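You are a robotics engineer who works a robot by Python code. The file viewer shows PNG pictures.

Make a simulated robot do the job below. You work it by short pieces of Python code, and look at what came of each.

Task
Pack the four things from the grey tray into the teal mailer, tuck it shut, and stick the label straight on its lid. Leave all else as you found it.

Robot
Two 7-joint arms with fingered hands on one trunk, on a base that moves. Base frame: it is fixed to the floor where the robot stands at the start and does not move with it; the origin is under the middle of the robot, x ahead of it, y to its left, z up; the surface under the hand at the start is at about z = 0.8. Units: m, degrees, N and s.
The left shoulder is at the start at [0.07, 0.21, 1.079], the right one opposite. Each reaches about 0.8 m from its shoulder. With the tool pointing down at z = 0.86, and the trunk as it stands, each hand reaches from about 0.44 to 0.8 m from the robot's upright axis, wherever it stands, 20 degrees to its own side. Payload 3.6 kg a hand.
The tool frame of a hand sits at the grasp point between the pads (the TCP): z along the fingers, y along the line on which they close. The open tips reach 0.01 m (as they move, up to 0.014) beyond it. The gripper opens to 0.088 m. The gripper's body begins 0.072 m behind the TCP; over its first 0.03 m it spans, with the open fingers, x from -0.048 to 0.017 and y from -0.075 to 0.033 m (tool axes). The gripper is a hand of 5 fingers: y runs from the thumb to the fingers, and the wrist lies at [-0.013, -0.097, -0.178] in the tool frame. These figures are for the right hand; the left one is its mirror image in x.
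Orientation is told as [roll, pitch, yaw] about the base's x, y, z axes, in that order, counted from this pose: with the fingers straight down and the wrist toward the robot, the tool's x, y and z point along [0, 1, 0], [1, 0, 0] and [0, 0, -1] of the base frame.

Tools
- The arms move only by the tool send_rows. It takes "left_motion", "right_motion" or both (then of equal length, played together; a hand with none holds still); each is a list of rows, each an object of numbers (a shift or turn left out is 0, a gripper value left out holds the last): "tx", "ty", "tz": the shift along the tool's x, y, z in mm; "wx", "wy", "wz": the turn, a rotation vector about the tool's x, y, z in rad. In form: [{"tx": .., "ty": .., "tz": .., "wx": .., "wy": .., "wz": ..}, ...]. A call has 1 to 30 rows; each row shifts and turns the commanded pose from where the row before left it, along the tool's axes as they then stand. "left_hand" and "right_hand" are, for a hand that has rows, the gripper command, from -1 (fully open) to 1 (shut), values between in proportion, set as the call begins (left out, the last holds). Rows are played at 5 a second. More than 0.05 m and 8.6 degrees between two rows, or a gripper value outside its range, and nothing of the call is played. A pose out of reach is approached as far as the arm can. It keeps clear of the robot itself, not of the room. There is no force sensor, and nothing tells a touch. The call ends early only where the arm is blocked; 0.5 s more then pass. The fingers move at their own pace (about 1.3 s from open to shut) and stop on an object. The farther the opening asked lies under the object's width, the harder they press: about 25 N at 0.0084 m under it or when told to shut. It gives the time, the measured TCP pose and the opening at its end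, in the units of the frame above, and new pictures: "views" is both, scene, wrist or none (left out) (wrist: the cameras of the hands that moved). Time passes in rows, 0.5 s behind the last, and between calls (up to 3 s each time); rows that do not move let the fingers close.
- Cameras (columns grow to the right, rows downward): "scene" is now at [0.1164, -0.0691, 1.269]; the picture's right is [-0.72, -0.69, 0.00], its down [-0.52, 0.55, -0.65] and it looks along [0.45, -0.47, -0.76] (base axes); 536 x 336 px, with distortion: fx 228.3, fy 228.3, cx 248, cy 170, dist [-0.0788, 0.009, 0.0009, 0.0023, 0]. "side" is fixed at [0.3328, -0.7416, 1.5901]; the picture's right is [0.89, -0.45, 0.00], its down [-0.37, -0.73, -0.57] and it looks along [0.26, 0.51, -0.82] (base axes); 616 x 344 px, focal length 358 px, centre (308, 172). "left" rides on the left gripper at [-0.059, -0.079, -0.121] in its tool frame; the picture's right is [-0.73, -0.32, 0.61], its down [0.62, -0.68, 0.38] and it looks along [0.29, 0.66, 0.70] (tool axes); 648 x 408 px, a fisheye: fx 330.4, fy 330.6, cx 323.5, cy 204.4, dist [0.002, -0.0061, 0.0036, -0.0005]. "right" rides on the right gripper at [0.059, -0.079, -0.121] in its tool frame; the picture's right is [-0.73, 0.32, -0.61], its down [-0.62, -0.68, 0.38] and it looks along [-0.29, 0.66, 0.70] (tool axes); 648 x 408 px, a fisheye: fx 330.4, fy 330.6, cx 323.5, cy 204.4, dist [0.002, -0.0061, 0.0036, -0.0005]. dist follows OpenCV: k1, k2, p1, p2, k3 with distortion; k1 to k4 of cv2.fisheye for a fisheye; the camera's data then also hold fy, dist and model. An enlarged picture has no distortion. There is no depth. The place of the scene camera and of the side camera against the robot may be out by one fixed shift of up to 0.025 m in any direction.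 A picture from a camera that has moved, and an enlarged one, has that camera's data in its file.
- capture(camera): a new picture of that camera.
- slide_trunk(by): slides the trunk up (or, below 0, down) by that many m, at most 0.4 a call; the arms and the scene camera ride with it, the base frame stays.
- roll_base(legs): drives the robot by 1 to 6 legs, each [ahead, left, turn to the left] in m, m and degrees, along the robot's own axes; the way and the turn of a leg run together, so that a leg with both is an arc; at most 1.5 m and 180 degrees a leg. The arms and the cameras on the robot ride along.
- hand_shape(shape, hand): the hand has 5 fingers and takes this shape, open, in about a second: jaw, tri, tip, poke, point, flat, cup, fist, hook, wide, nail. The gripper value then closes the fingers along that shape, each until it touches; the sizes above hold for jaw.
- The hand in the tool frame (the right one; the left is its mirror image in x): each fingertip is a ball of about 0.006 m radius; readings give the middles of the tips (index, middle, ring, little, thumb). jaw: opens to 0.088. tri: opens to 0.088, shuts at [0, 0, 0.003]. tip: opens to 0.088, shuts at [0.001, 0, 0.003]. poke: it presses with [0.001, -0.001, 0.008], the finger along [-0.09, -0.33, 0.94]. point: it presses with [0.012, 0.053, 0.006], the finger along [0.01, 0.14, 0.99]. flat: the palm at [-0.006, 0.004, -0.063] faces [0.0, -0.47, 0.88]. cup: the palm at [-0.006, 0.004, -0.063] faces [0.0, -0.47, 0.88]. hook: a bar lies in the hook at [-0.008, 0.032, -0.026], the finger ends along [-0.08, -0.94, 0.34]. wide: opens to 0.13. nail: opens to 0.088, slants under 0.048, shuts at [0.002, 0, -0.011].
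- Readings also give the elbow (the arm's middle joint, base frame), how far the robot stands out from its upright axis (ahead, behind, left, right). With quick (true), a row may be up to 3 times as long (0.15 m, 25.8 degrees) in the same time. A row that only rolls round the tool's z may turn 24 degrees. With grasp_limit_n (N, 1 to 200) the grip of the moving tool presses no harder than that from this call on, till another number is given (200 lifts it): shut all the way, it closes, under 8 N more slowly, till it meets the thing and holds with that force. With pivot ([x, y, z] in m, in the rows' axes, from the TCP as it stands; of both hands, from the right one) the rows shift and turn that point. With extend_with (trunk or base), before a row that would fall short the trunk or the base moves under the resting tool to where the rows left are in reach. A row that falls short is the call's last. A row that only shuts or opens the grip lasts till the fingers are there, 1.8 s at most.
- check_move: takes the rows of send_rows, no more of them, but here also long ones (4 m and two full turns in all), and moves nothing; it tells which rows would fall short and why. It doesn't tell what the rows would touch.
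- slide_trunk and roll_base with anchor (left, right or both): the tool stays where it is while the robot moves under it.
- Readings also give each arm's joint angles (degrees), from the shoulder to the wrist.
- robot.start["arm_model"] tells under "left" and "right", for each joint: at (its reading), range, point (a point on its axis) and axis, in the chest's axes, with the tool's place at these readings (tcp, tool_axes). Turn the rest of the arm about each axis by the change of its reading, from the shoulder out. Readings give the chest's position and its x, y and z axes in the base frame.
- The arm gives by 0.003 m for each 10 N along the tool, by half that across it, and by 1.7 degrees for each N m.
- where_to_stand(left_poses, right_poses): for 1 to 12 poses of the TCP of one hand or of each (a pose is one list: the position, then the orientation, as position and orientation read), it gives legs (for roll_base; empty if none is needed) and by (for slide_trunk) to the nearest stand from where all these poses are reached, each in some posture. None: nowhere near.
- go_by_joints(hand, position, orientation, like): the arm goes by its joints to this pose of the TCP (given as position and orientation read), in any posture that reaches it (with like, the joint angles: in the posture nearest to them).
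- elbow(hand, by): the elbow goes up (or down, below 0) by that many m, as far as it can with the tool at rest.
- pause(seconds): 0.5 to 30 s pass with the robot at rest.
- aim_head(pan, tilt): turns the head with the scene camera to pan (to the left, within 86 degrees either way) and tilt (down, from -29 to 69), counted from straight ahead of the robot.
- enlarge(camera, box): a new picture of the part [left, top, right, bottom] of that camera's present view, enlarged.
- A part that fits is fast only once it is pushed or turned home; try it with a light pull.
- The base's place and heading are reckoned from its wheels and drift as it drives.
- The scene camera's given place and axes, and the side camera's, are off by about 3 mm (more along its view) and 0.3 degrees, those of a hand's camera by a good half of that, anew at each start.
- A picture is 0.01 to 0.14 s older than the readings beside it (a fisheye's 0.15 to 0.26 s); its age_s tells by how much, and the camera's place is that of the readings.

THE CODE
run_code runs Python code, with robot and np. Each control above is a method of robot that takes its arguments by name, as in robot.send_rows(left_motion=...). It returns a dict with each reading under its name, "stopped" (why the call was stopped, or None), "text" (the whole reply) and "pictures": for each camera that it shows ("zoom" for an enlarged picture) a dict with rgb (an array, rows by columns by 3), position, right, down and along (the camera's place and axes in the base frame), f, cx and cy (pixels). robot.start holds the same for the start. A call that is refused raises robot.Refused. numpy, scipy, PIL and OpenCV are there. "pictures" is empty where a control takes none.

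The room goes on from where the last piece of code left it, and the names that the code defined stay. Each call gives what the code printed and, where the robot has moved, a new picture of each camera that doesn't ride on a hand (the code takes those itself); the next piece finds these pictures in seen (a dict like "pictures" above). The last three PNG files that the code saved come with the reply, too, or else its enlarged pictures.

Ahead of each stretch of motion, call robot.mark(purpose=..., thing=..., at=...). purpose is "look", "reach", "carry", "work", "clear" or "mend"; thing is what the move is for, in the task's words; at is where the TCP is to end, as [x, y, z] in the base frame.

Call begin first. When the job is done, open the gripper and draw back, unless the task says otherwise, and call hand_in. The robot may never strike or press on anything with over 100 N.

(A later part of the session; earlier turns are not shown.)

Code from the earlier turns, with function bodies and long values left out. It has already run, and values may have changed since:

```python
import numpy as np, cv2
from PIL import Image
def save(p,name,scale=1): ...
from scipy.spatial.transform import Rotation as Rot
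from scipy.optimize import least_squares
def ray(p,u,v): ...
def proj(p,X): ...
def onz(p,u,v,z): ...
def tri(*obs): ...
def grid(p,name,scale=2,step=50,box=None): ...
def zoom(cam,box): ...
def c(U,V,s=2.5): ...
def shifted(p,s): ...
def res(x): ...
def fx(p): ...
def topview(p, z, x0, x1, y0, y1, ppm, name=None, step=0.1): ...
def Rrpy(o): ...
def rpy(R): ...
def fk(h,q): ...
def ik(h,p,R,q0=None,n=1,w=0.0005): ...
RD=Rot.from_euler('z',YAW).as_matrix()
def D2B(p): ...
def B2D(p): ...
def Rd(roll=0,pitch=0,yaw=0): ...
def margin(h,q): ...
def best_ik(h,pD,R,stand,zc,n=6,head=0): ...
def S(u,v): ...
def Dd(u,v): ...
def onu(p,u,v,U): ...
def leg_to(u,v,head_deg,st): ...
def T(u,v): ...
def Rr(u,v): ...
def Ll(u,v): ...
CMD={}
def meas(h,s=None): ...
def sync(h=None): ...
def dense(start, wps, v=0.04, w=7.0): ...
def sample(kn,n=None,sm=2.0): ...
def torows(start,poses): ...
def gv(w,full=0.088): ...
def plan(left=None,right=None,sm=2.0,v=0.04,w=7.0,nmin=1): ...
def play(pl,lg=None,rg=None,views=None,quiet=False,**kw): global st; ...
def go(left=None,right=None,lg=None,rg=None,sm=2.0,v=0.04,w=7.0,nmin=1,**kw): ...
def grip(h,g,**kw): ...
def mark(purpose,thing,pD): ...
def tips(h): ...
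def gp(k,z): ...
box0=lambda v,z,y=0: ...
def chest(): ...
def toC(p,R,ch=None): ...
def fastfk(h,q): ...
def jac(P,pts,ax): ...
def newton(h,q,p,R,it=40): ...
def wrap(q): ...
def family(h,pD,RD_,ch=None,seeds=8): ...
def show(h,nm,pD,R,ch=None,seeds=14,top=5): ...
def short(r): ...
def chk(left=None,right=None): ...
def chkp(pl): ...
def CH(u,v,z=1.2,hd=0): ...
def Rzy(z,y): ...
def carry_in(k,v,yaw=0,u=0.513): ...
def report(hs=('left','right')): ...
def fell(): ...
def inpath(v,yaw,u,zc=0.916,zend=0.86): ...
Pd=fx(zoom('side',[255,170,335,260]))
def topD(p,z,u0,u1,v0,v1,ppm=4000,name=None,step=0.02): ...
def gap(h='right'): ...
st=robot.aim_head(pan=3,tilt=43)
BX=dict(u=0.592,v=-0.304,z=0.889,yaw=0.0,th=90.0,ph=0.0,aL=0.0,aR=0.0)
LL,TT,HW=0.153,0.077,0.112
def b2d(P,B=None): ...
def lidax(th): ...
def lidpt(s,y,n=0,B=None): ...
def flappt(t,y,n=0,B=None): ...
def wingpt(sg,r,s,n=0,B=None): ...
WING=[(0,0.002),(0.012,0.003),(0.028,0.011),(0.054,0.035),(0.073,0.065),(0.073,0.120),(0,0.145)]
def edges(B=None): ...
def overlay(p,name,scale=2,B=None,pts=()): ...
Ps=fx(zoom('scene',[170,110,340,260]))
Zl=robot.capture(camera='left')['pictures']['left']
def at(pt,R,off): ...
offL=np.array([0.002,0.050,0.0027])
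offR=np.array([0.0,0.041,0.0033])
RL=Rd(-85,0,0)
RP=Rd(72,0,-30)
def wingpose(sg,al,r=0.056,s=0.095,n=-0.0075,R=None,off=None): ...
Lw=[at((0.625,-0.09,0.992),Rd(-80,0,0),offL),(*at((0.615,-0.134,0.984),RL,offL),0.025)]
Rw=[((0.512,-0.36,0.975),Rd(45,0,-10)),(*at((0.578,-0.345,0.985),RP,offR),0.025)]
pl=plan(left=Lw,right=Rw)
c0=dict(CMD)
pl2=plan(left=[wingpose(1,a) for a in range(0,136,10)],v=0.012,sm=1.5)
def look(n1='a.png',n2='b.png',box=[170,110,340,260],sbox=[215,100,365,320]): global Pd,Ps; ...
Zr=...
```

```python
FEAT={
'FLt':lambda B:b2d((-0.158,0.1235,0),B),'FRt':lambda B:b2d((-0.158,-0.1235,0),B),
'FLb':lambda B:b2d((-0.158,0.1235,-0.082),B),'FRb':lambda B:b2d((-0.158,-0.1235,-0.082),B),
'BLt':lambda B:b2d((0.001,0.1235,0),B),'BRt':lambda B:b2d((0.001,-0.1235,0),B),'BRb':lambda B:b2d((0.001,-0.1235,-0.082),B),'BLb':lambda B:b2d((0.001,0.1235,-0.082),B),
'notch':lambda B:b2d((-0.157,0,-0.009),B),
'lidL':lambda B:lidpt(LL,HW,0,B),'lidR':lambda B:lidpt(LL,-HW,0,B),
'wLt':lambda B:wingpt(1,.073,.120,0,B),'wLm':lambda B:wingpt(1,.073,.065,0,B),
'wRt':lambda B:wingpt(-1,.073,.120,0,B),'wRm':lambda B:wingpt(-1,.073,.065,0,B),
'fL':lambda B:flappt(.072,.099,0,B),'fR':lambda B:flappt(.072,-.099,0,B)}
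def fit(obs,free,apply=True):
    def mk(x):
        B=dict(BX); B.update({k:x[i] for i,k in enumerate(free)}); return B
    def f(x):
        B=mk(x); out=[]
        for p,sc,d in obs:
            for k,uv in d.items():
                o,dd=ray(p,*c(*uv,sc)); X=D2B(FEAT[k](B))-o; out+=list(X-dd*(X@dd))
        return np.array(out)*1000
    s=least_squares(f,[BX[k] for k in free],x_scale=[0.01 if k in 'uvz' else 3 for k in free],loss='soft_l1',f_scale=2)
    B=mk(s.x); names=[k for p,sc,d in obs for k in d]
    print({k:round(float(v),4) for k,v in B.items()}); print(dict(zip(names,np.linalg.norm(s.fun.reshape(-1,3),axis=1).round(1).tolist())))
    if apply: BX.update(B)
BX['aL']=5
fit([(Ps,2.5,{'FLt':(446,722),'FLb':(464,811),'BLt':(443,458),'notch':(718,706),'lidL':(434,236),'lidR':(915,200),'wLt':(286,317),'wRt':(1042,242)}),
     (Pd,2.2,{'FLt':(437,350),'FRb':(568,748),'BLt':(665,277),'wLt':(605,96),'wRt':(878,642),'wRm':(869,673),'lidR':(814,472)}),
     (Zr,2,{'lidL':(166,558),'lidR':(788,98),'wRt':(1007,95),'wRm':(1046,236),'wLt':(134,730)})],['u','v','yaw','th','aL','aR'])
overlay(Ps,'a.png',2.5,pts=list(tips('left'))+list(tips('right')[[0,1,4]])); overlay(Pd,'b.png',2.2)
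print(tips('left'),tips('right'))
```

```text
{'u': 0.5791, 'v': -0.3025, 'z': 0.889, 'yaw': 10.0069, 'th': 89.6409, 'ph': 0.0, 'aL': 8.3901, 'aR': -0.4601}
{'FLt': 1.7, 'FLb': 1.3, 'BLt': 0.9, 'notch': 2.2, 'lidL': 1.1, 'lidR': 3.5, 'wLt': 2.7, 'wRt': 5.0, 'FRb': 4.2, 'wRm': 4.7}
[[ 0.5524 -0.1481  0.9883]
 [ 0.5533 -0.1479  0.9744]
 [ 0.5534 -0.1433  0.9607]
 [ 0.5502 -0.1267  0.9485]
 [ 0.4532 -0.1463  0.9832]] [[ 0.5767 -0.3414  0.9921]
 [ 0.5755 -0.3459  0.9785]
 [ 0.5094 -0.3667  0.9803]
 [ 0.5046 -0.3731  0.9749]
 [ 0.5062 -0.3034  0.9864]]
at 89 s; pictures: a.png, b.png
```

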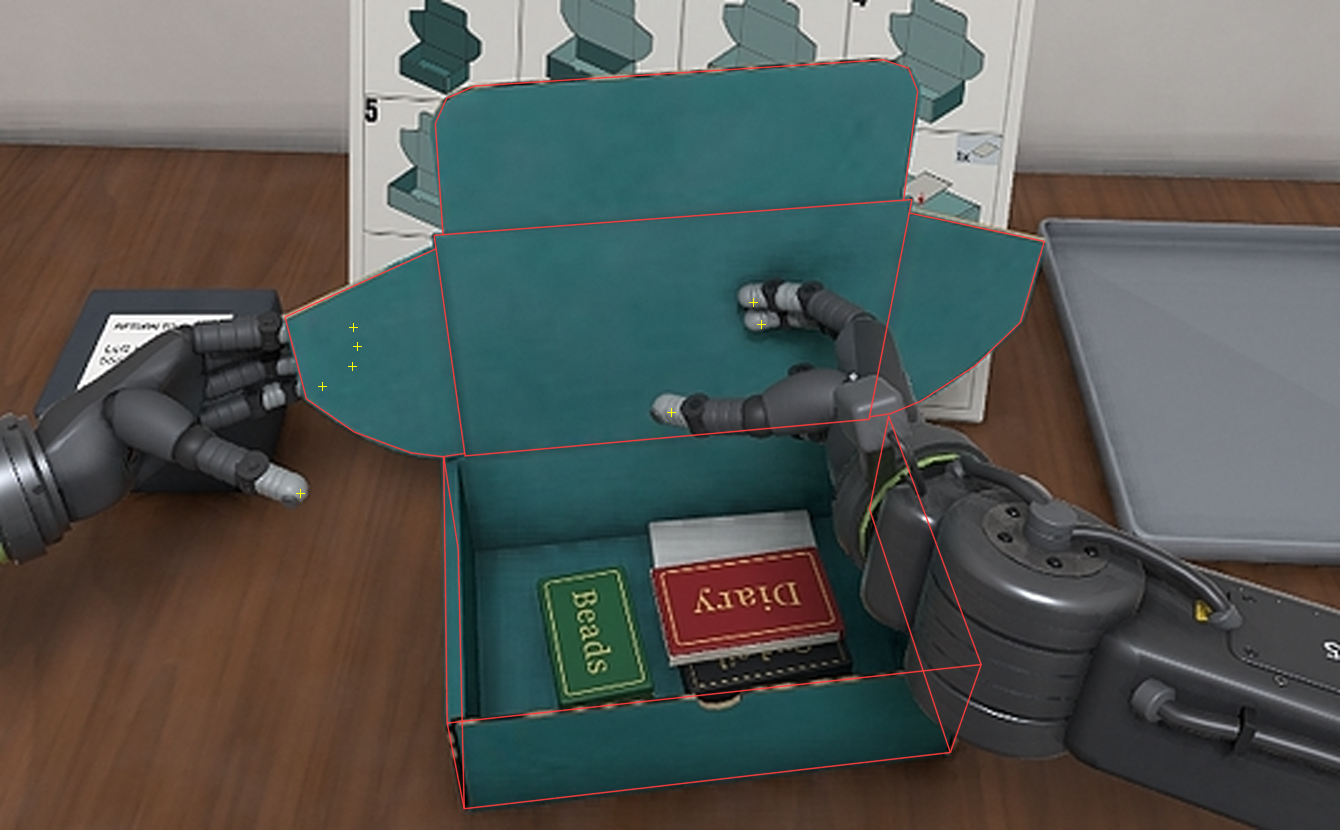

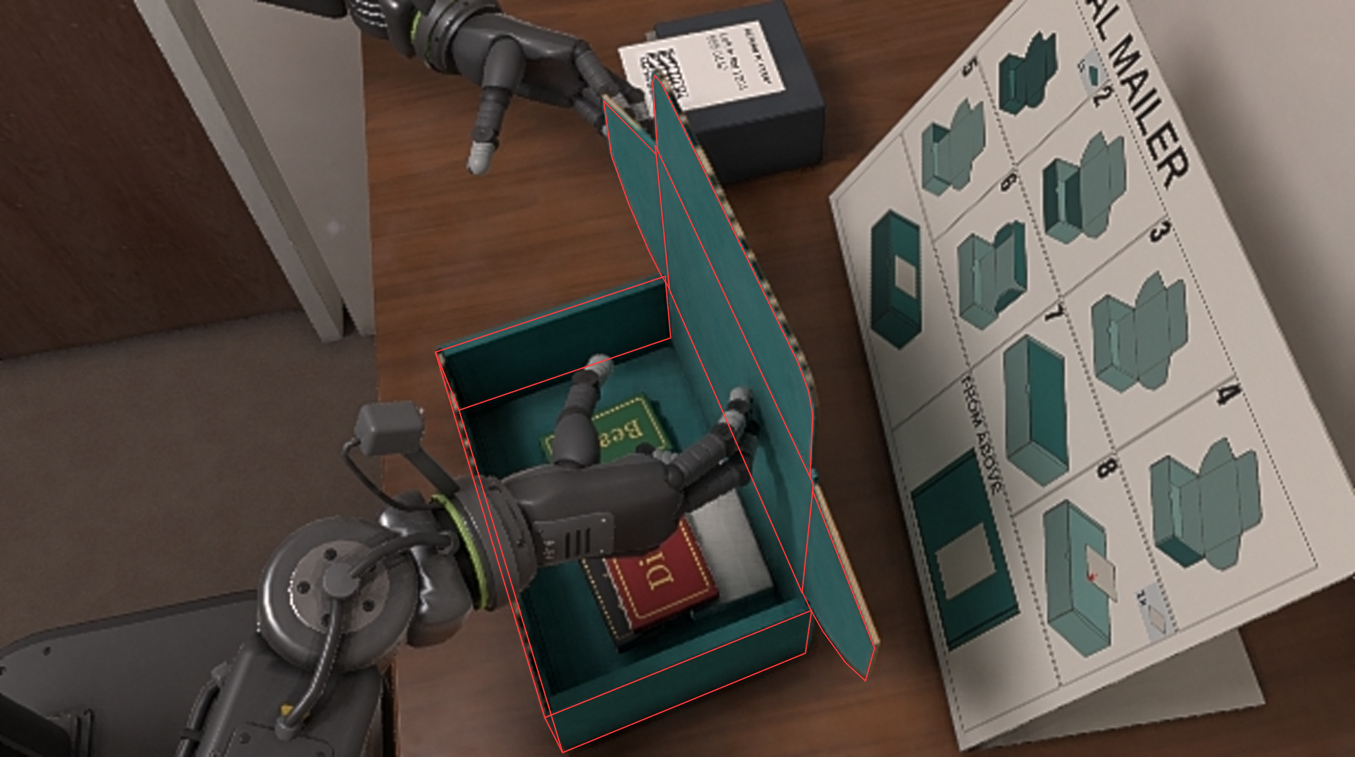

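```python
def Rz(d): return Rot.from_euler('z',d,degrees=True).as_matrix()
def pinch(sg,al,B=None,r=0.052,s=0.095,hy=None,back=0.0):
    B=dict(B or BX); B['aL' if sg>0 else 'aR']=al; B['th']=90
    R=Rz(B['yaw']+sg*(al if hy is None else hy))@Rd(-sg*85,0,0)
    return at(wingpt(sg,r+back,s,0,B),R,(0,0,0.003))
sync()
B0=dict(BX); B1=dict(BX,u=0.585,v=-0.304,yaw=0.0)
Lw=[pinch(1,4)]
Rw=[((0.535,-0.42,0.987),Rd(80,0,-15)),((0.555,-0.512,0.987),Rd(85,0,0)),((0.612,-0.514,0.986),Rd(85,0,8),0.03),(*pinch(-1,0),0.025)]
pl=plan(left=Lw,right=Rw,sm=1.5)
c0=dict(CMD); CMD['left']=pl['left'][-1]; CMD['right']=pl['right'][-1]
def mixB(a,b,t): return {k:a[k]+(b[k]-a[k])*t for k in a}
als=np.linspace(0,1,7)[1:]
pl2=plan(left=[pinch(1,4+56*t,mixB(B0,B1,t)) for t in als],right=[pinch(-1,60*t,mixB(B0,B1,t)) for t in als],w=6,sm=1.5)
CMD.update(c0)
chkp({h:pl[h]+pl2[h] for h in pl}); print(len(pl['left']),len(pl2['left']))
show('right','p0',*pinch(-1,0)); show('right','p60',*pinch(-1,60,B1)); show('left','p60',*pinch(1,60,B1))
```

```text
every row is in reach
11 14
p0 68
   m 25 [  75.   39. -107.   50.   25.   55.  145.] elb [ 0.28 -0.68  1.12]
   m 22 [ 49.  33. -43.  50. 141. -58.  -8.] elb [ 0.26 -0.66  1.04]
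   m 22 [  81.   36. -123.   50. -141.  -58.  -40.] elb [ 0.29 -0.67  1.14]
   m  8 [ 57.  38. -65.  50. -17.  54. 163.] elb [ 0.26 -0.68  1.07]
   m  7 [ 42.  17.  -1.  50.  99. -74.   1.] elb [ 0.26 -0.6   1.  ]
p60 69
   m 28 [  6.  19. -26. 116. -42. -47. 143.] elb [ 0.1  -0.6   0.91]
   m 25 [ 10.  26. -33. 116. 138.  53. -29.] elb [ 0.11 -0.63  0.92]
   m 14 [ -1.  -5.  -8. 116. 150.  31. -71.] elb [ 0.06 -0.48  0.89]
   m 14 [ -2.  -9.  -5. 116. -27. -29. 102.] elb [ 0.06 -0.46  0.89]
   m  6 [ 43.  45. -76. 116. 145.  75.   1.] elb [ 0.21 -0.71  1.03]
p60 68
   m 28 [  2.   7. -19. 115. -40. -40. 130.] elb [ 0.08 -0.06  0.89]
   m 26 [  8.  21. -30. 115. 137.  50. -34.] elb [0.1  0.   0.91]
   m 12 [ -2. -10.  -6. 115. 151.  29. -77.] elb [ 0.06 -0.15  0.89]
   m  6 [ 39.  43. -72. 115. 144.  74.  -3.] elb [0.2  0.1  1.01]
   m  4 [ -2. -18.  -1. 115. -19. -26.  87.] elb [ 0.05 -0.19  0.9 ]
at 89 s; pictures: scene, side
```

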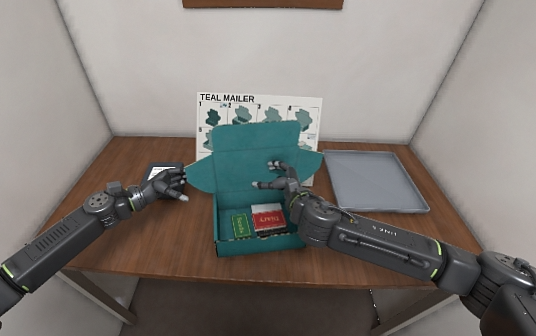

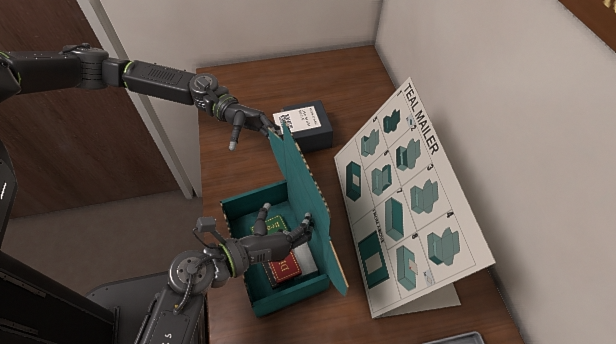

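```python
mark('mend','both wings of the mailer',pl['right'][-1][0])
play(pl)
BX['aL']=3; BX['aR']=0
look()
Zl=robot.capture(camera='left')['pictures']['left']; Zr=robot.capture(camera='right')['pictures']['right']
Image.fromarray(np.vstack([overlay(Zl,None,1.6),overlay(Zr,None,1.6)])).save('c.png')
```

```text
rows 11
left p [ 0.548  -0.1408  0.9837] rpy [-84.8   0.2  14.4] err mm [ 1.7 -1.9 -0.6] deg [0.1 0.2 0.4] w 0.0871 q [26.1, 51.8, -41.7, 98.2, 139.0, -7.2, 2.5] elb [0.151 0.14  1.024]
right p [ 0.6084 -0.4698  0.9842] rpy [84.7 -0.2  9.7] err mm [ 0.3 -2.9 -0.1] deg [-0.3 -0.2 -0.3] w 0.0675 q [59.8, 39.2, -72.2, 50.6, -9.4, 52.9, 159.5] elb [ 0.263 -0.686  1.077]
t 91.9 stopped None chest z 1.1979
at 92 s; pictures: scene, side, a.png, b.png, c.png
```

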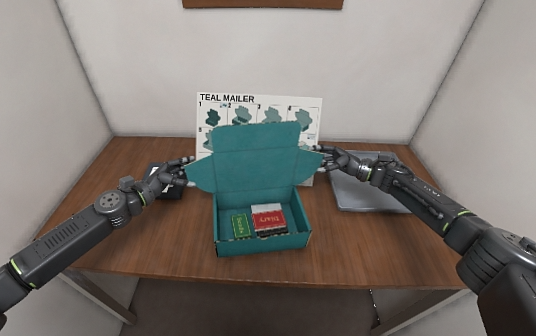

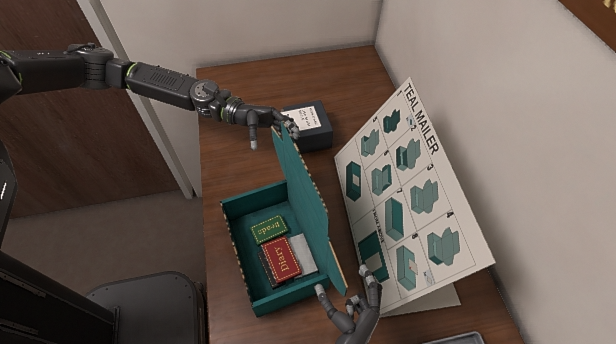

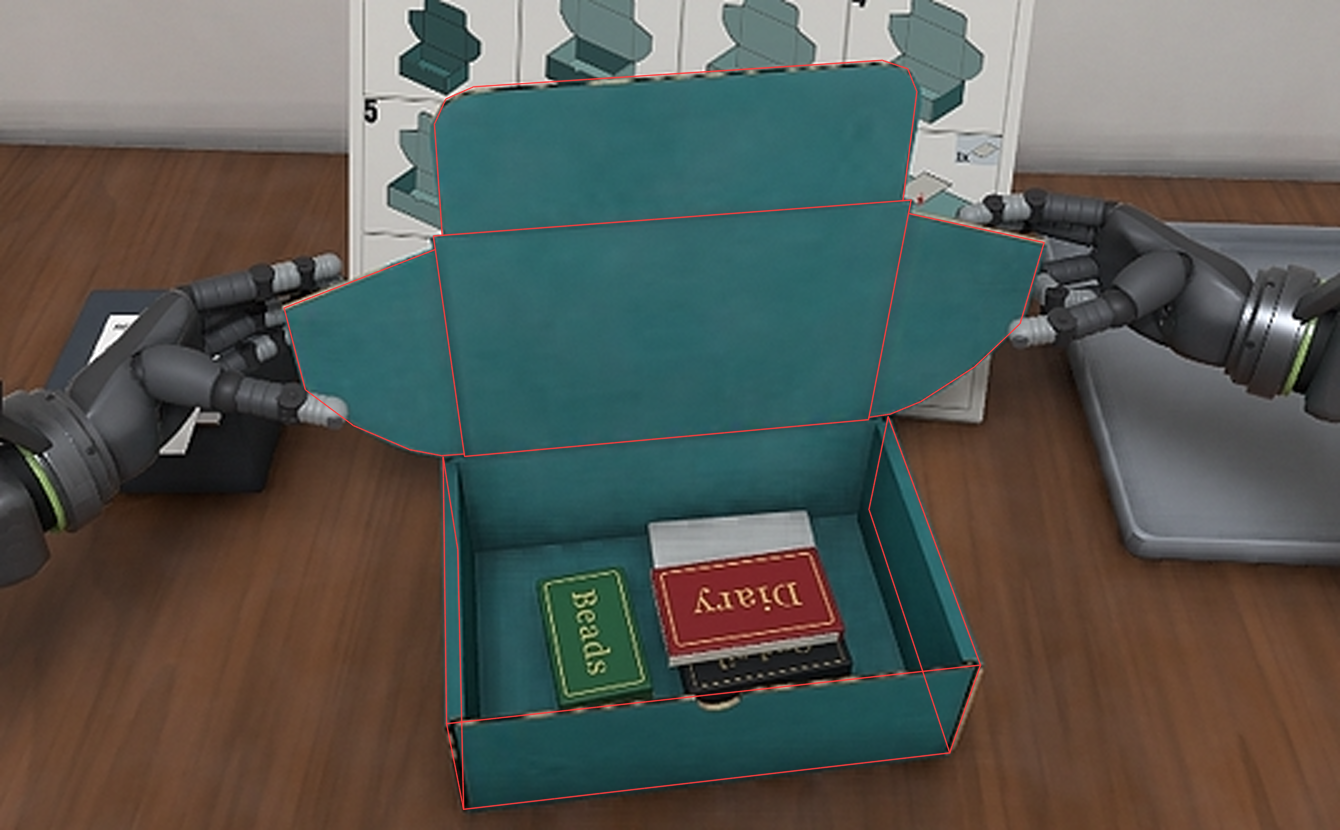

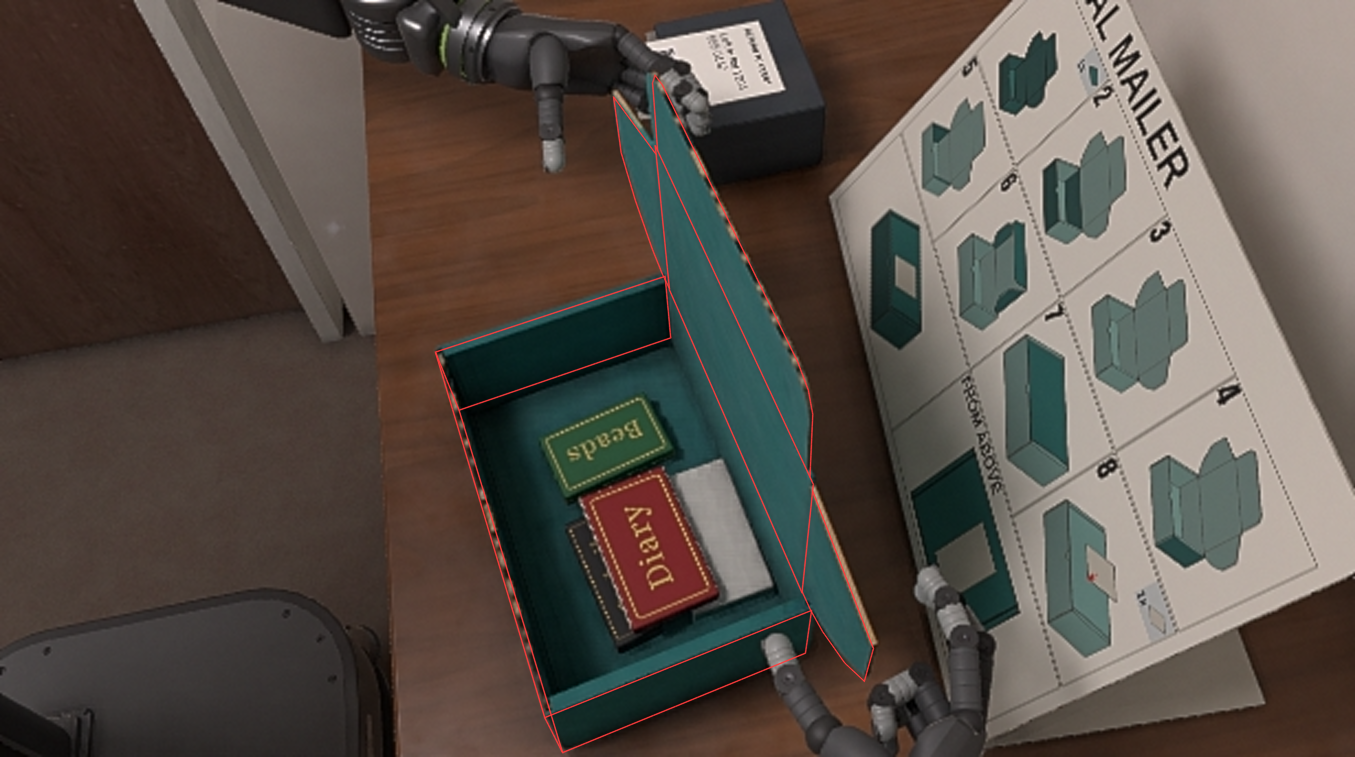

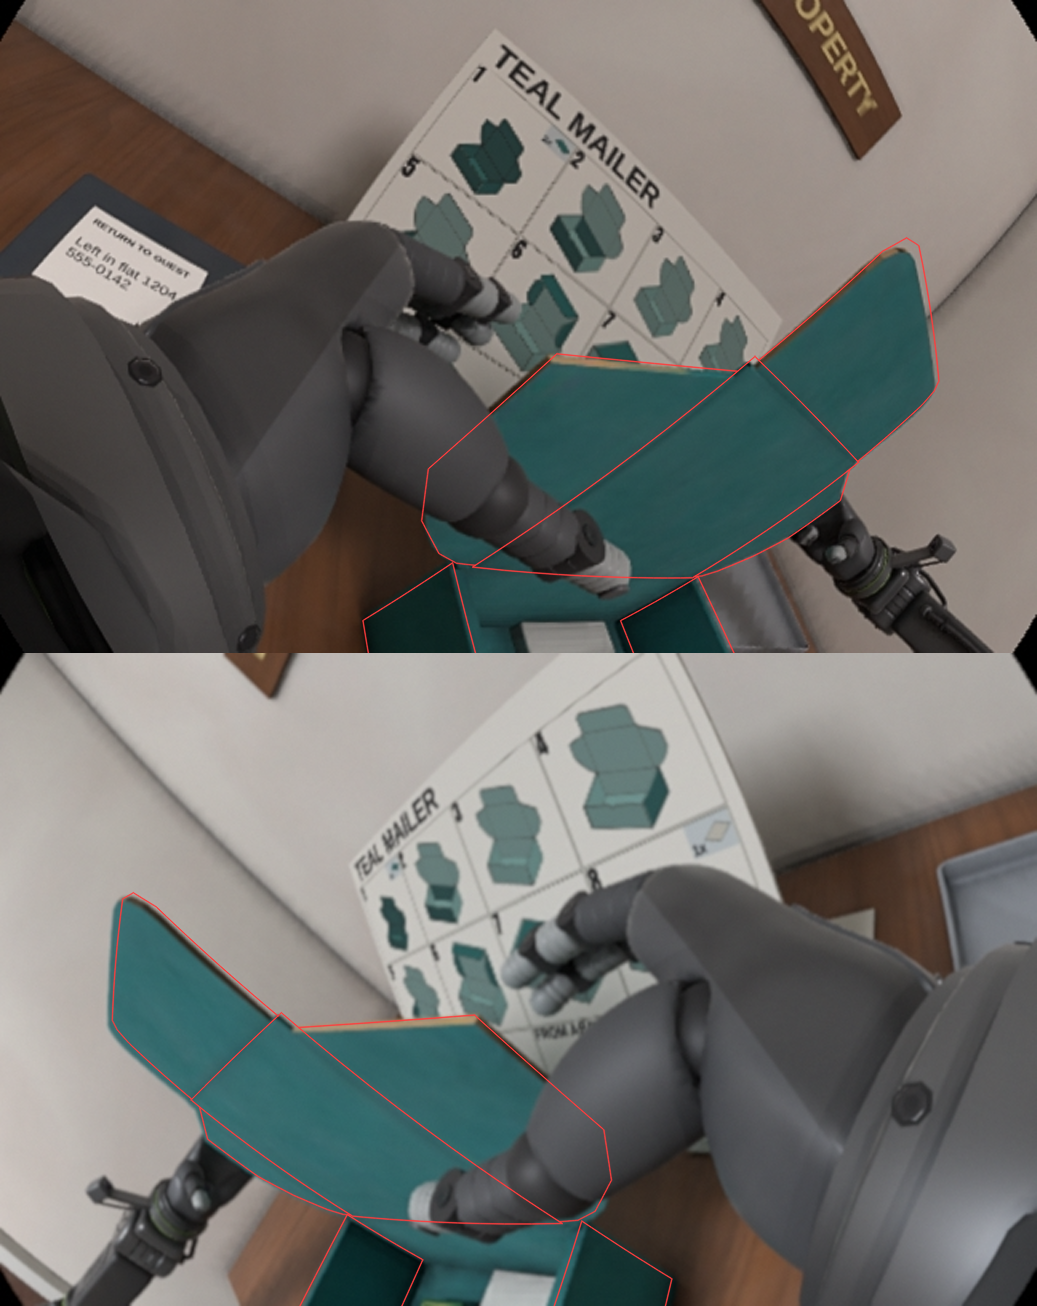

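```python
sync()
mark('work','both wings of the mailer',pinch(-1,60,B1)[0])
pl=plan(left=[pinch(1,3,B0,hy=4)],right=[pinch(-1,0,B0)],sm=1,nmin=2)
for h in pl: pl[h]+= [pl[h][-1]]*4
play(pl,lg=1,rg=1,grasp_limit_n=14)
print(gap('left'),gap('right'),st['left_fingertips'],st['right_fingertips'])
if max(gap('left'),gap('right'))<0.008:
    pl2=plan(left=[pinch(1,3+57*t,mixB(B0,B1,t)) for t in als],right=[pinch(-1,60*t,mixB(B0,B1,t)) for t in als],w=6.5,sm=1.5)
    play(pl2)
    BX.update(B1); BX['aL']=BX['aR']=60
    print(gap('left'),gap('right'))
look()
```

```text
rows 6
left p [ 0.546  -0.1374  0.9862] rpy [-85.2  -0.1  13.8] err mm [-1.3  1.2  1.9] deg [-0.2 -0.1 -0.2] w 0.0586 q [24.6, 51.1, -39.4, 97.7, 139.1, -9.0, 1.6] elb [0.144 0.137 1.021]
right p [ 0.6074 -0.4655  0.9851] rpy [84.8 -0.3 10.1] err mm [-0.8  1.5  0.8] deg [-0.1 -0.3  0.1] w 0.0269 q [59.9, 39.0, -72.3, 50.9, -9.6, 52.9, 159.6] elb [ 0.261 -0.681  1.074]
t 93.6 stopped None chest z 1.1979
0.0576 0.0261 [[-0.0056, 0.047, 0.003], [0.0086, 0.0266, 0.0024], [0.023, 0.0272, 0.0002], [0.036, 0.0276, -0.0094], [0.0001, -0.0328, 0.0028]] [[0.007, 0.0159, 0.0037], [-0.0061, 0.0171, 0.0025], [-0.0216, -0.0062, -0.0458], [-0.0292, -0.0072, -0.0517], [0.0004, -0.0216, 0.0031]]
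at 95 s; pictures: scene, side, a.png, b.png
```

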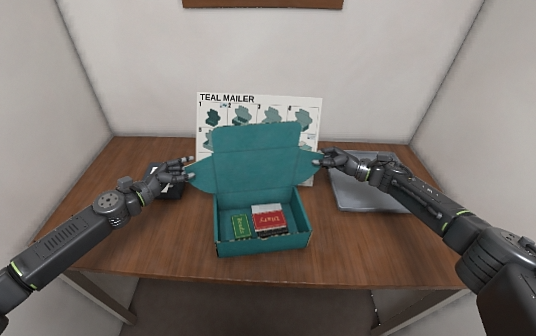

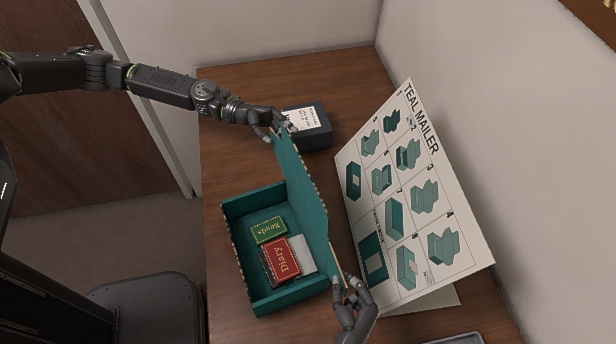

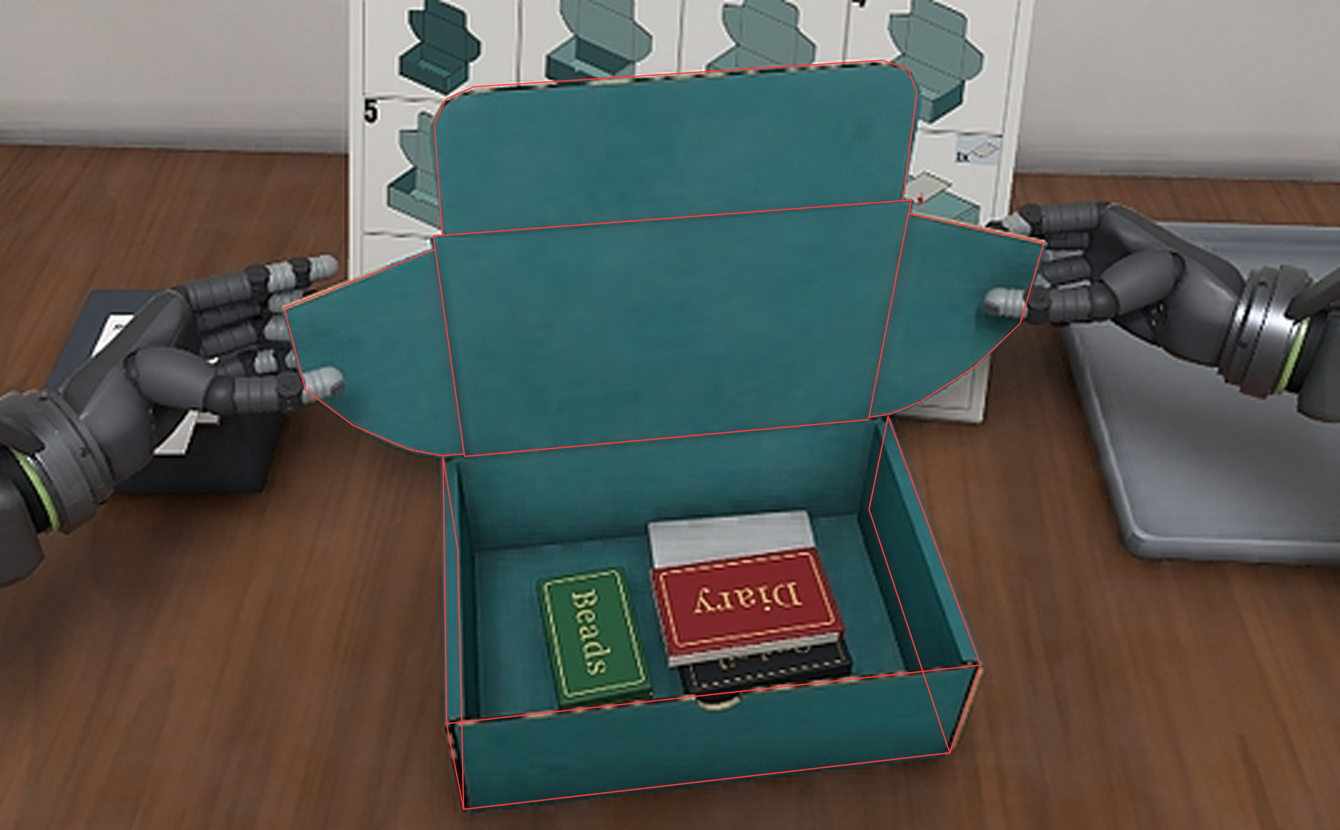

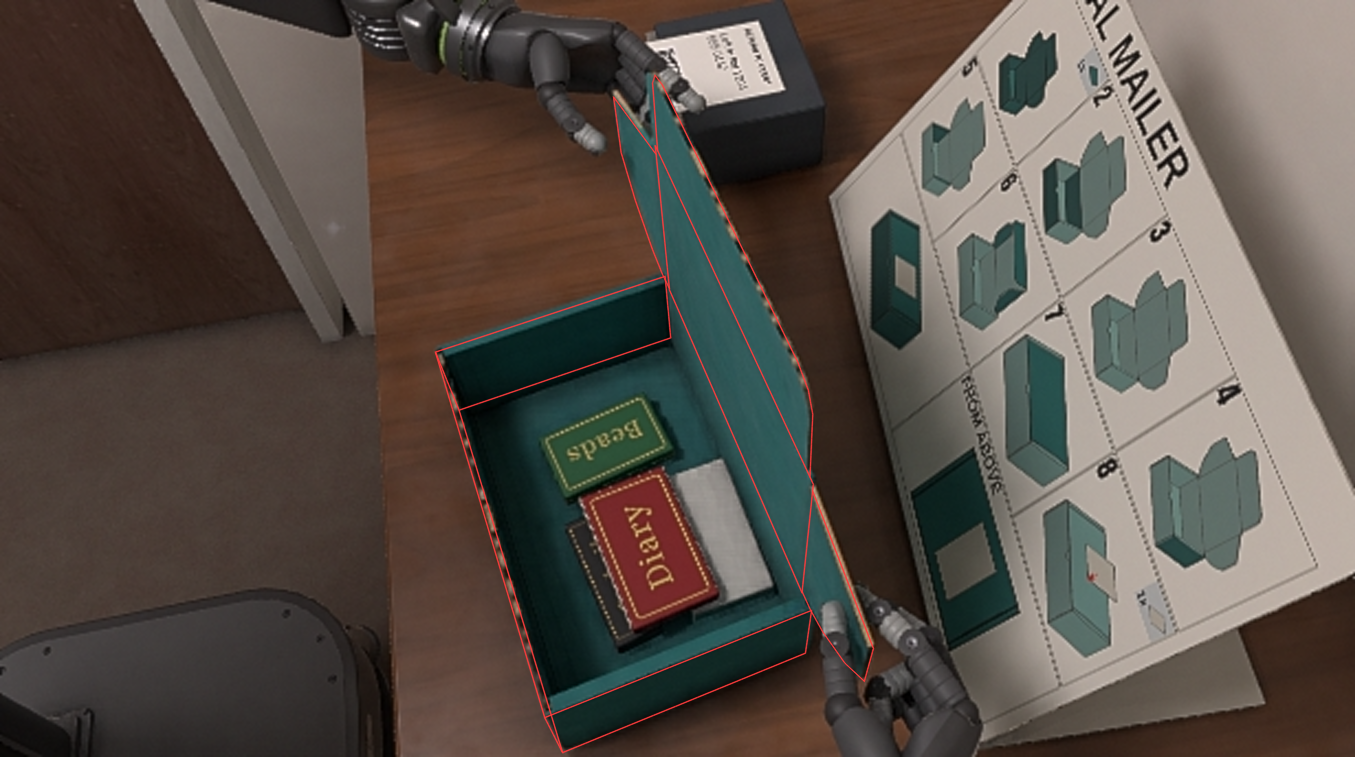

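```python
st=robot.pause(seconds=0.5); print(st['text'])
Ql=zoom('left',[170,110,450,390]); save(Ql,'a.png',1.5)
Ps=fx(zoom('scene',[140,135,220,205])); save(Ps,'b.png',2)
```

```text
t: 95.8
left_position: [0.4919, -0.2744, 0.9861]
left_orientation: [-85.1, -0.2, -1.2]
left_width: 0.0224
left_shape: jaw
left_fingertips: [[-0.0047, 0.0411, 0.0032], [0.0099, 0.0033, 0.0045], [0.0228, 0.0161, 0.0], [0.0358, 0.019, -0.0098], [0.0003, -0.0077, 0.0015]]
left_joint angles: [24.6, 51.0, -39.4, 97.7, 139.1, -9.0, 1.5]
left_elbow: [0.175, 0.0954, 1.0214]
right_position: [0.4666, -0.607, 0.9849]
right_orientation: [84.8, -0.3, -4.9]
right_width: 0.0001
right_shape: tri
right_fingertips: [[0.007, 0.0034, 0.0013], [-0.0066, 0.0027, 0.0033], [-0.021, -0.0056, -0.0535], [-0.0302, -0.0074, -0.0577], [-0.0006, -0.0066, 0.002]]
right_joint angles: [59.9, 39.0, -72.3, 50.8, -9.6, 52.9, 159.6]
right_elbow: [0.0757, -0.7278, 1.0755]
trunk travel left (down, up): [-0.733, 0.207]
robot x, y, heading: [-0.1083, -0.2824, -15.1]
stands out: [0.688, 0.267, 0.515, 0.451]
chest position: [-0.1068, -0.2822, 1.1979]
chest axes: [[0.9659, -0.2589, -0.0017], [0.2589, 0.9659, 0.0], [0.0016, -0.0005, 1.0]]
head pan, tilt: [3.1, 43.0]
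at 96 s; pictures: scene, side, a.png, b.png
```

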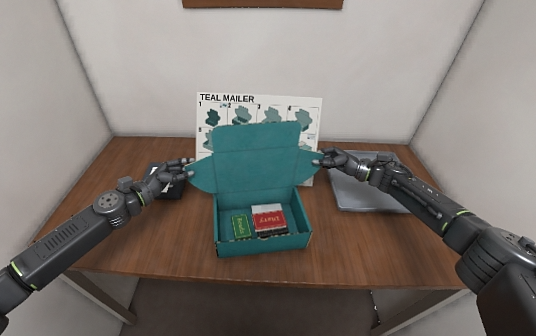

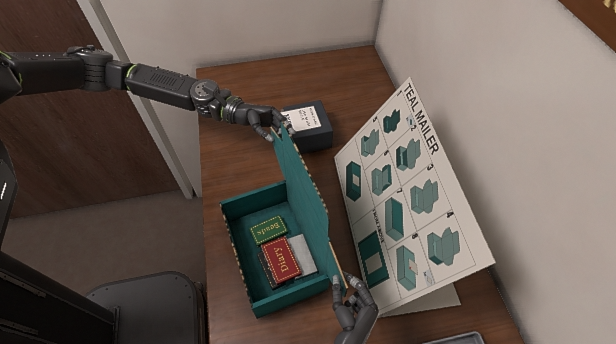

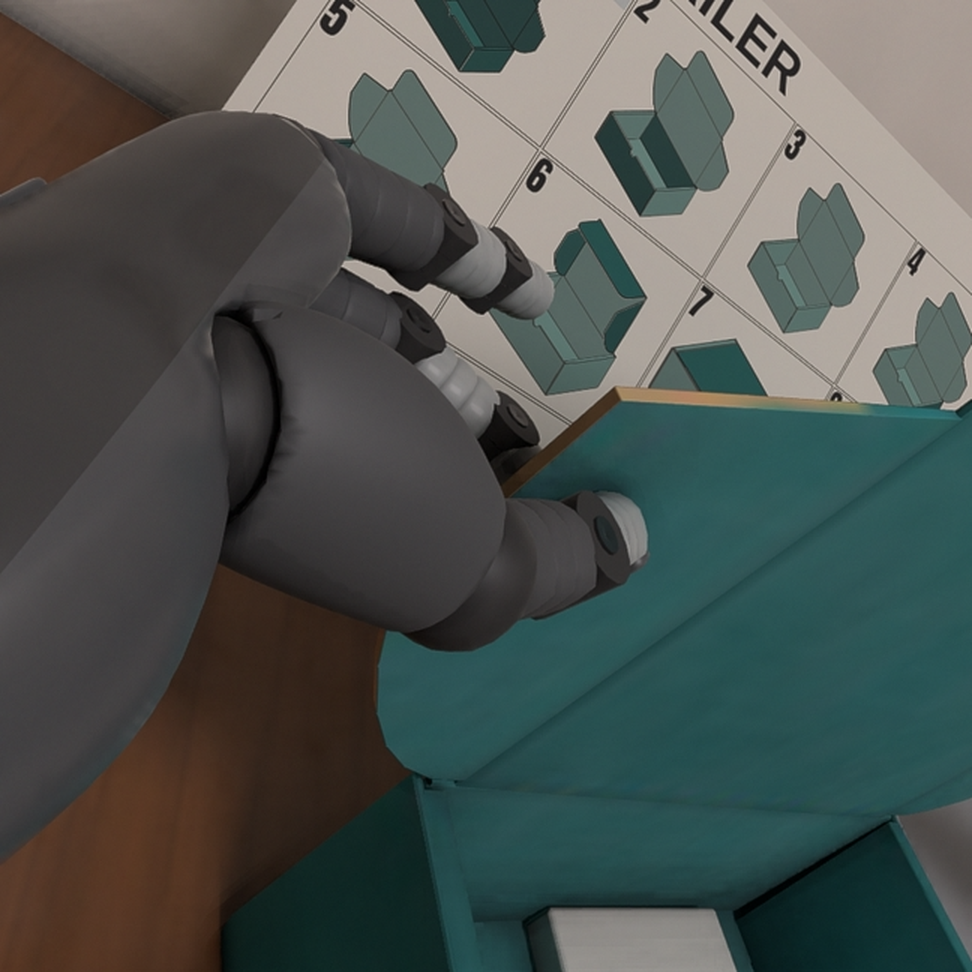

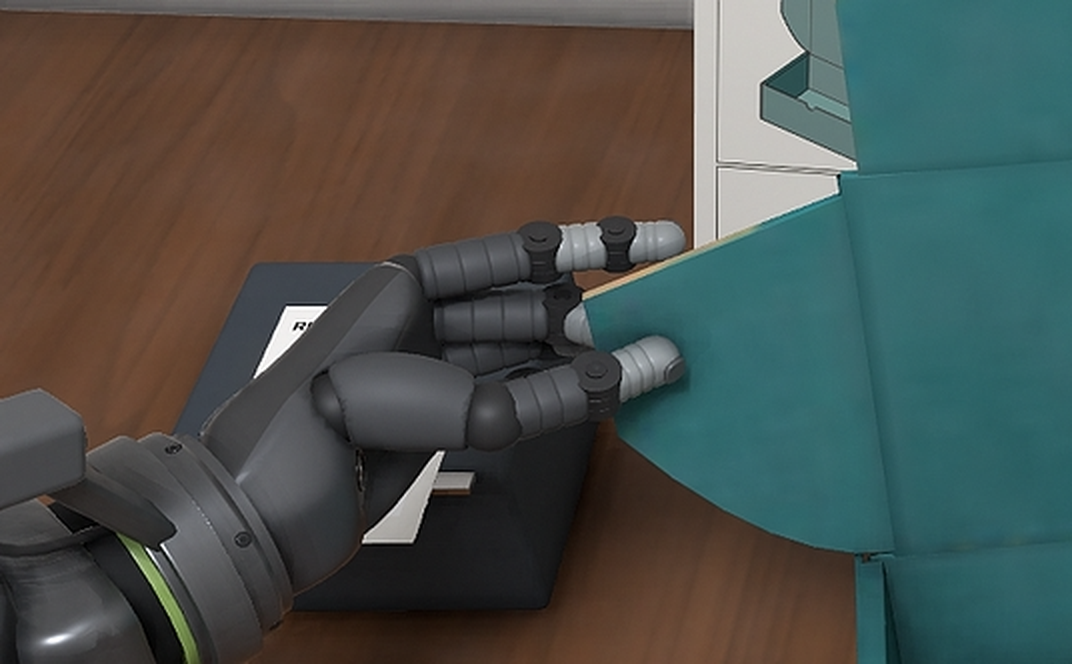

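```python
sync()
pl2=plan(left=[pinch(1,3+57*t,mixB(B0,B1,t)) for t in als],right=[pinch(-1,60*t,mixB(B0,B1,t)) for t in als],w=6,sm=1.5)
if chkp(pl2):
    mark('work','both wings of the mailer',pinch(-1,60,B1)[0])
    play(pl2)
    BX.update(B1); BX['aL']=BX['aR']=60
    print(st['left_fingertips'],st['right_fingertips'])
look()
```

```text
every row is in reach
rows 14
left p [ 0.5359 -0.1609  0.9845] rpy [-85.2  -0.2  60.2] err mm [-1.5  3.6  0.2] deg [ 0.1 -0.3  0.2] w 0.0217 q [25.5, 38.3, -54.9, 115.4, 139.8, 66.3, -12.0] elb [0.163 0.081 0.973]
right p [ 0.5377 -0.4465  0.9855] rpy [ 84.7   0.2 -60.6] err mm [ 0.3 -3.1  1.2] deg [ 0.   0.4 -0.6] w 0.0001 q [5.1, 16.9, -24.5, 115.9, -41.0, -46.8, 140.3] elb [ 0.092 -0.591  0.903]
t 99.3 stopped None chest z 1.1977
[[-0.0056, 0.0339, 0.0063], [0.0084, 0.0063, 0.005], [0.0228, 0.0161, 0.0], [0.036, 0.0197, -0.0096], [-0.0009, -0.003, -0.0004]] [[0.0071, 0.0044, 0.0031], [-0.005, 0.0035, 0.0039], [-0.0212, -0.003, -0.056], [-0.0309, -0.0043, -0.0591], [0.0021, -0.007, 0.0032]]
at 99 s; pictures: scene, side, a.png, b.png
```

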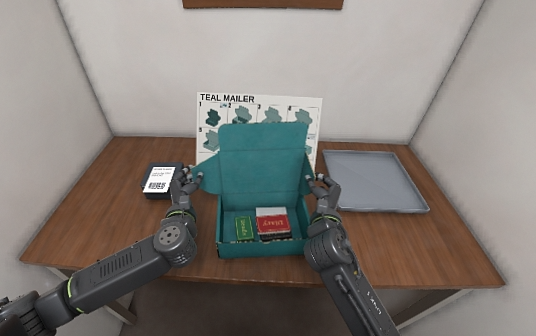

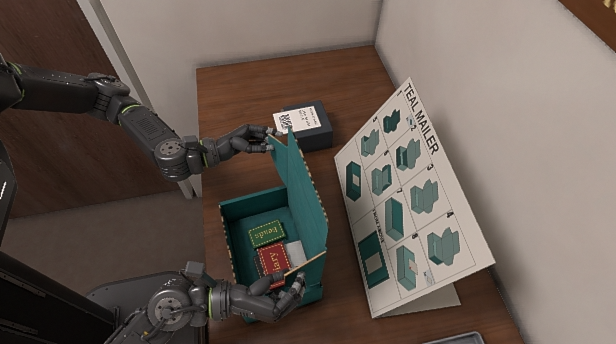

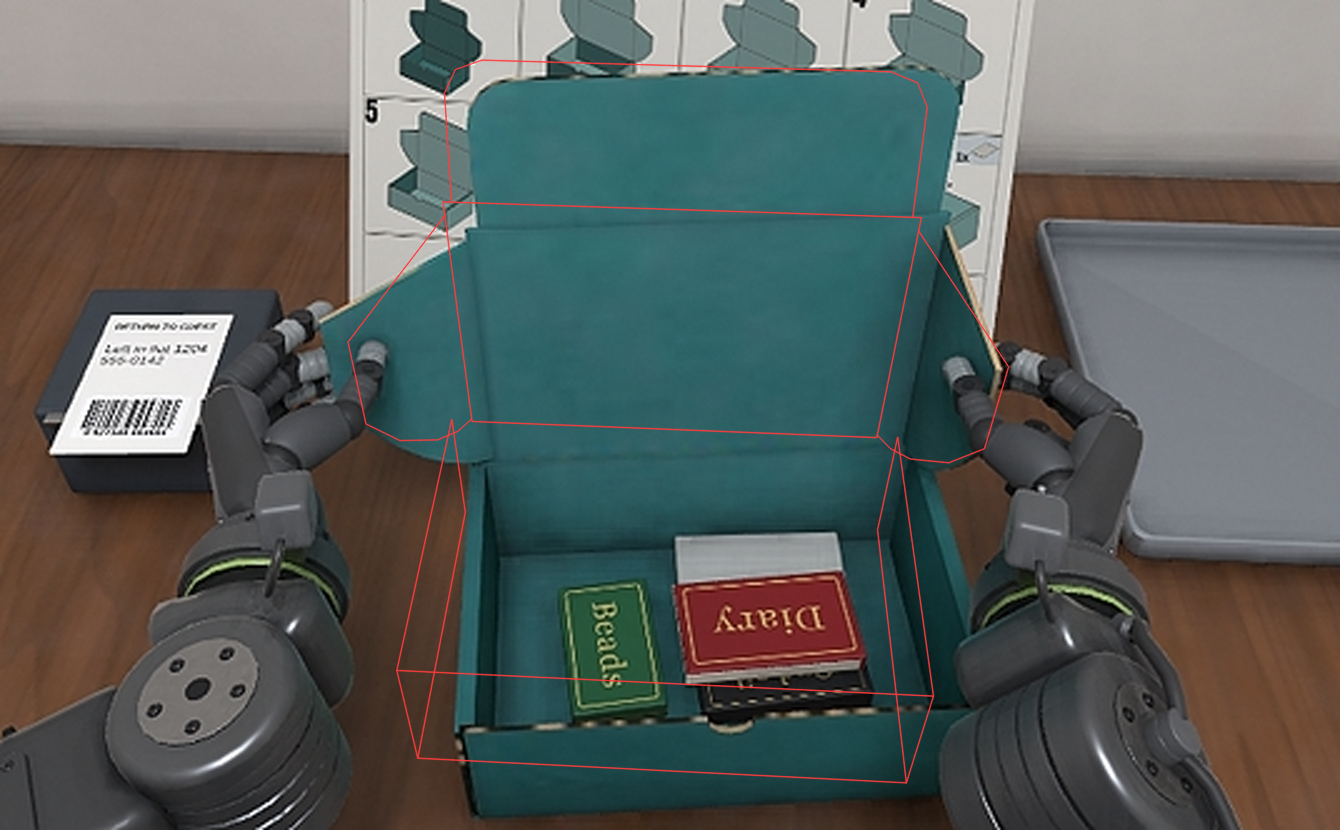

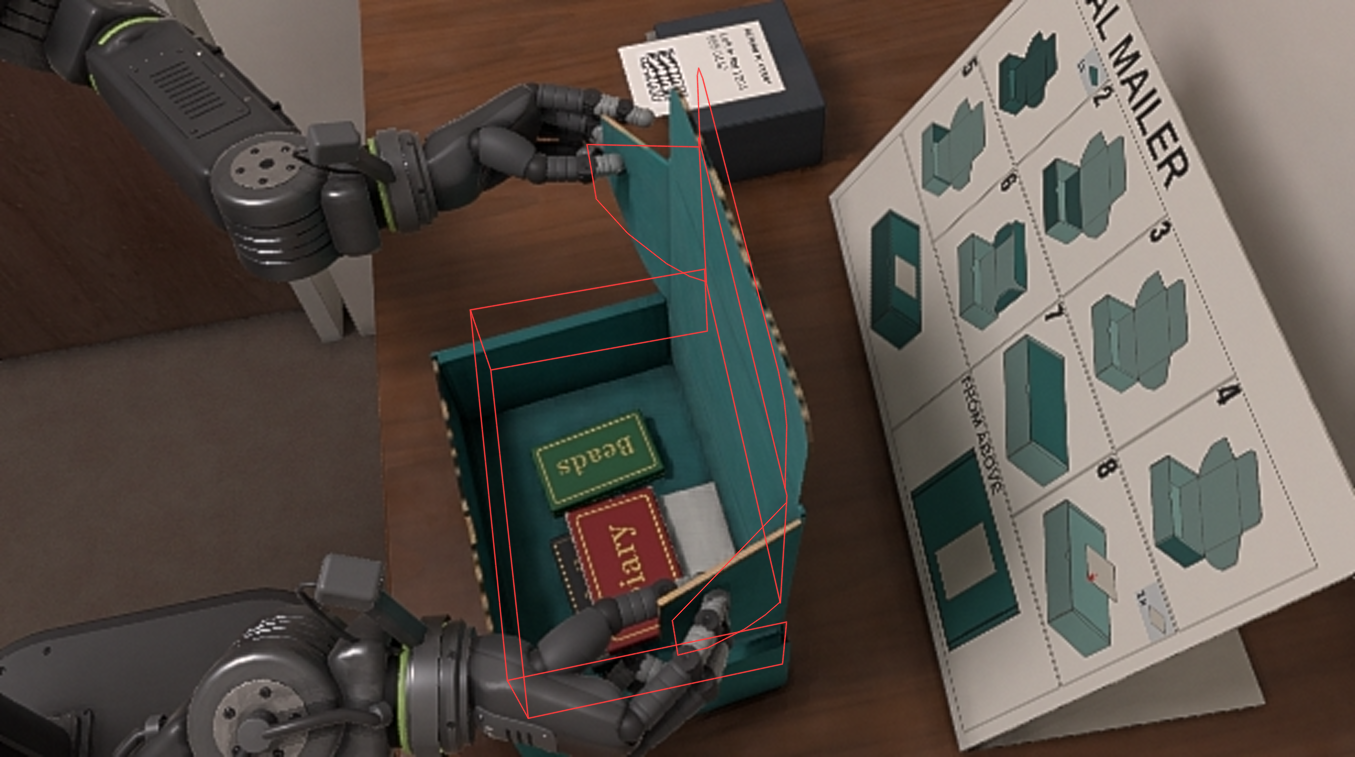

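```python
BX.update(aL=25,aR=78,yaw=5)
Zl=robot.capture(camera='left')['pictures']['left']; Zr=robot.capture(camera='right')['pictures']['right']
fit([(Ps,2.5,{'FLt':(455,731),'FLb':(472,817),'BLt':(471,462),'notch':(731,730),'lidL':(467,229),'lidR':(950,212),'wLt':(321,323),'wRt':(1001,370)}),
     (Pd,2.2,{'FLt':(431,355),'BLt':(664,293),'wLt':(602,117),'wRt':(659,601),'lidR':(803,512),'BRb':(788,682),'BRt':(789,641)})],['u','v','yaw','th','aL','aR'])
overlay(Ps,'a.png',2.5,pts=list(tips('left'))+list(tips('right')[[0,1,4]])); overlay(Pd,'b.png',2.2)
Image.fromarray(np.vstack([overlay(Zl,None,1.6),overlay(Zr,None,1.6)])).save('c.png')
print(tips('left'),tips('right'))
```

```text
{'u': 0.5693, 'v': -0.3175, 'z': 0.889, 'yaw': 6.5576, 'th': 92.5843, 'ph': 0.0, 'aL': 17.0482, 'aR': 82.7501}
{'FLt': 2.5, 'FLb': 0.7, 'BLt': 0.4, 'notch': 3.0, 'lidL': 1.4, 'lidR': 2.2, 'wLt': 1.3, 'wRt': 2.0, 'BRb': 2.8, 'BRt': 1.5}
[[ 0.5586 -0.1348  0.9897]
 [ 0.5428 -0.1575  0.9757]
 [ 0.5423 -0.1459  0.9618]
 [ 0.5348 -0.1374  0.9495]
 [ 0.5341 -0.1633  0.9854]] [[ 0.5431 -0.4486  0.9923]
 [ 0.5424 -0.4479  0.9801]
 [ 0.4859 -0.4722  0.9696]
 [ 0.4818 -0.473   0.9602]
 [ 0.5372 -0.4388  0.9873]]
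at 99 s; pictures: a.png, b.png, c.png
```

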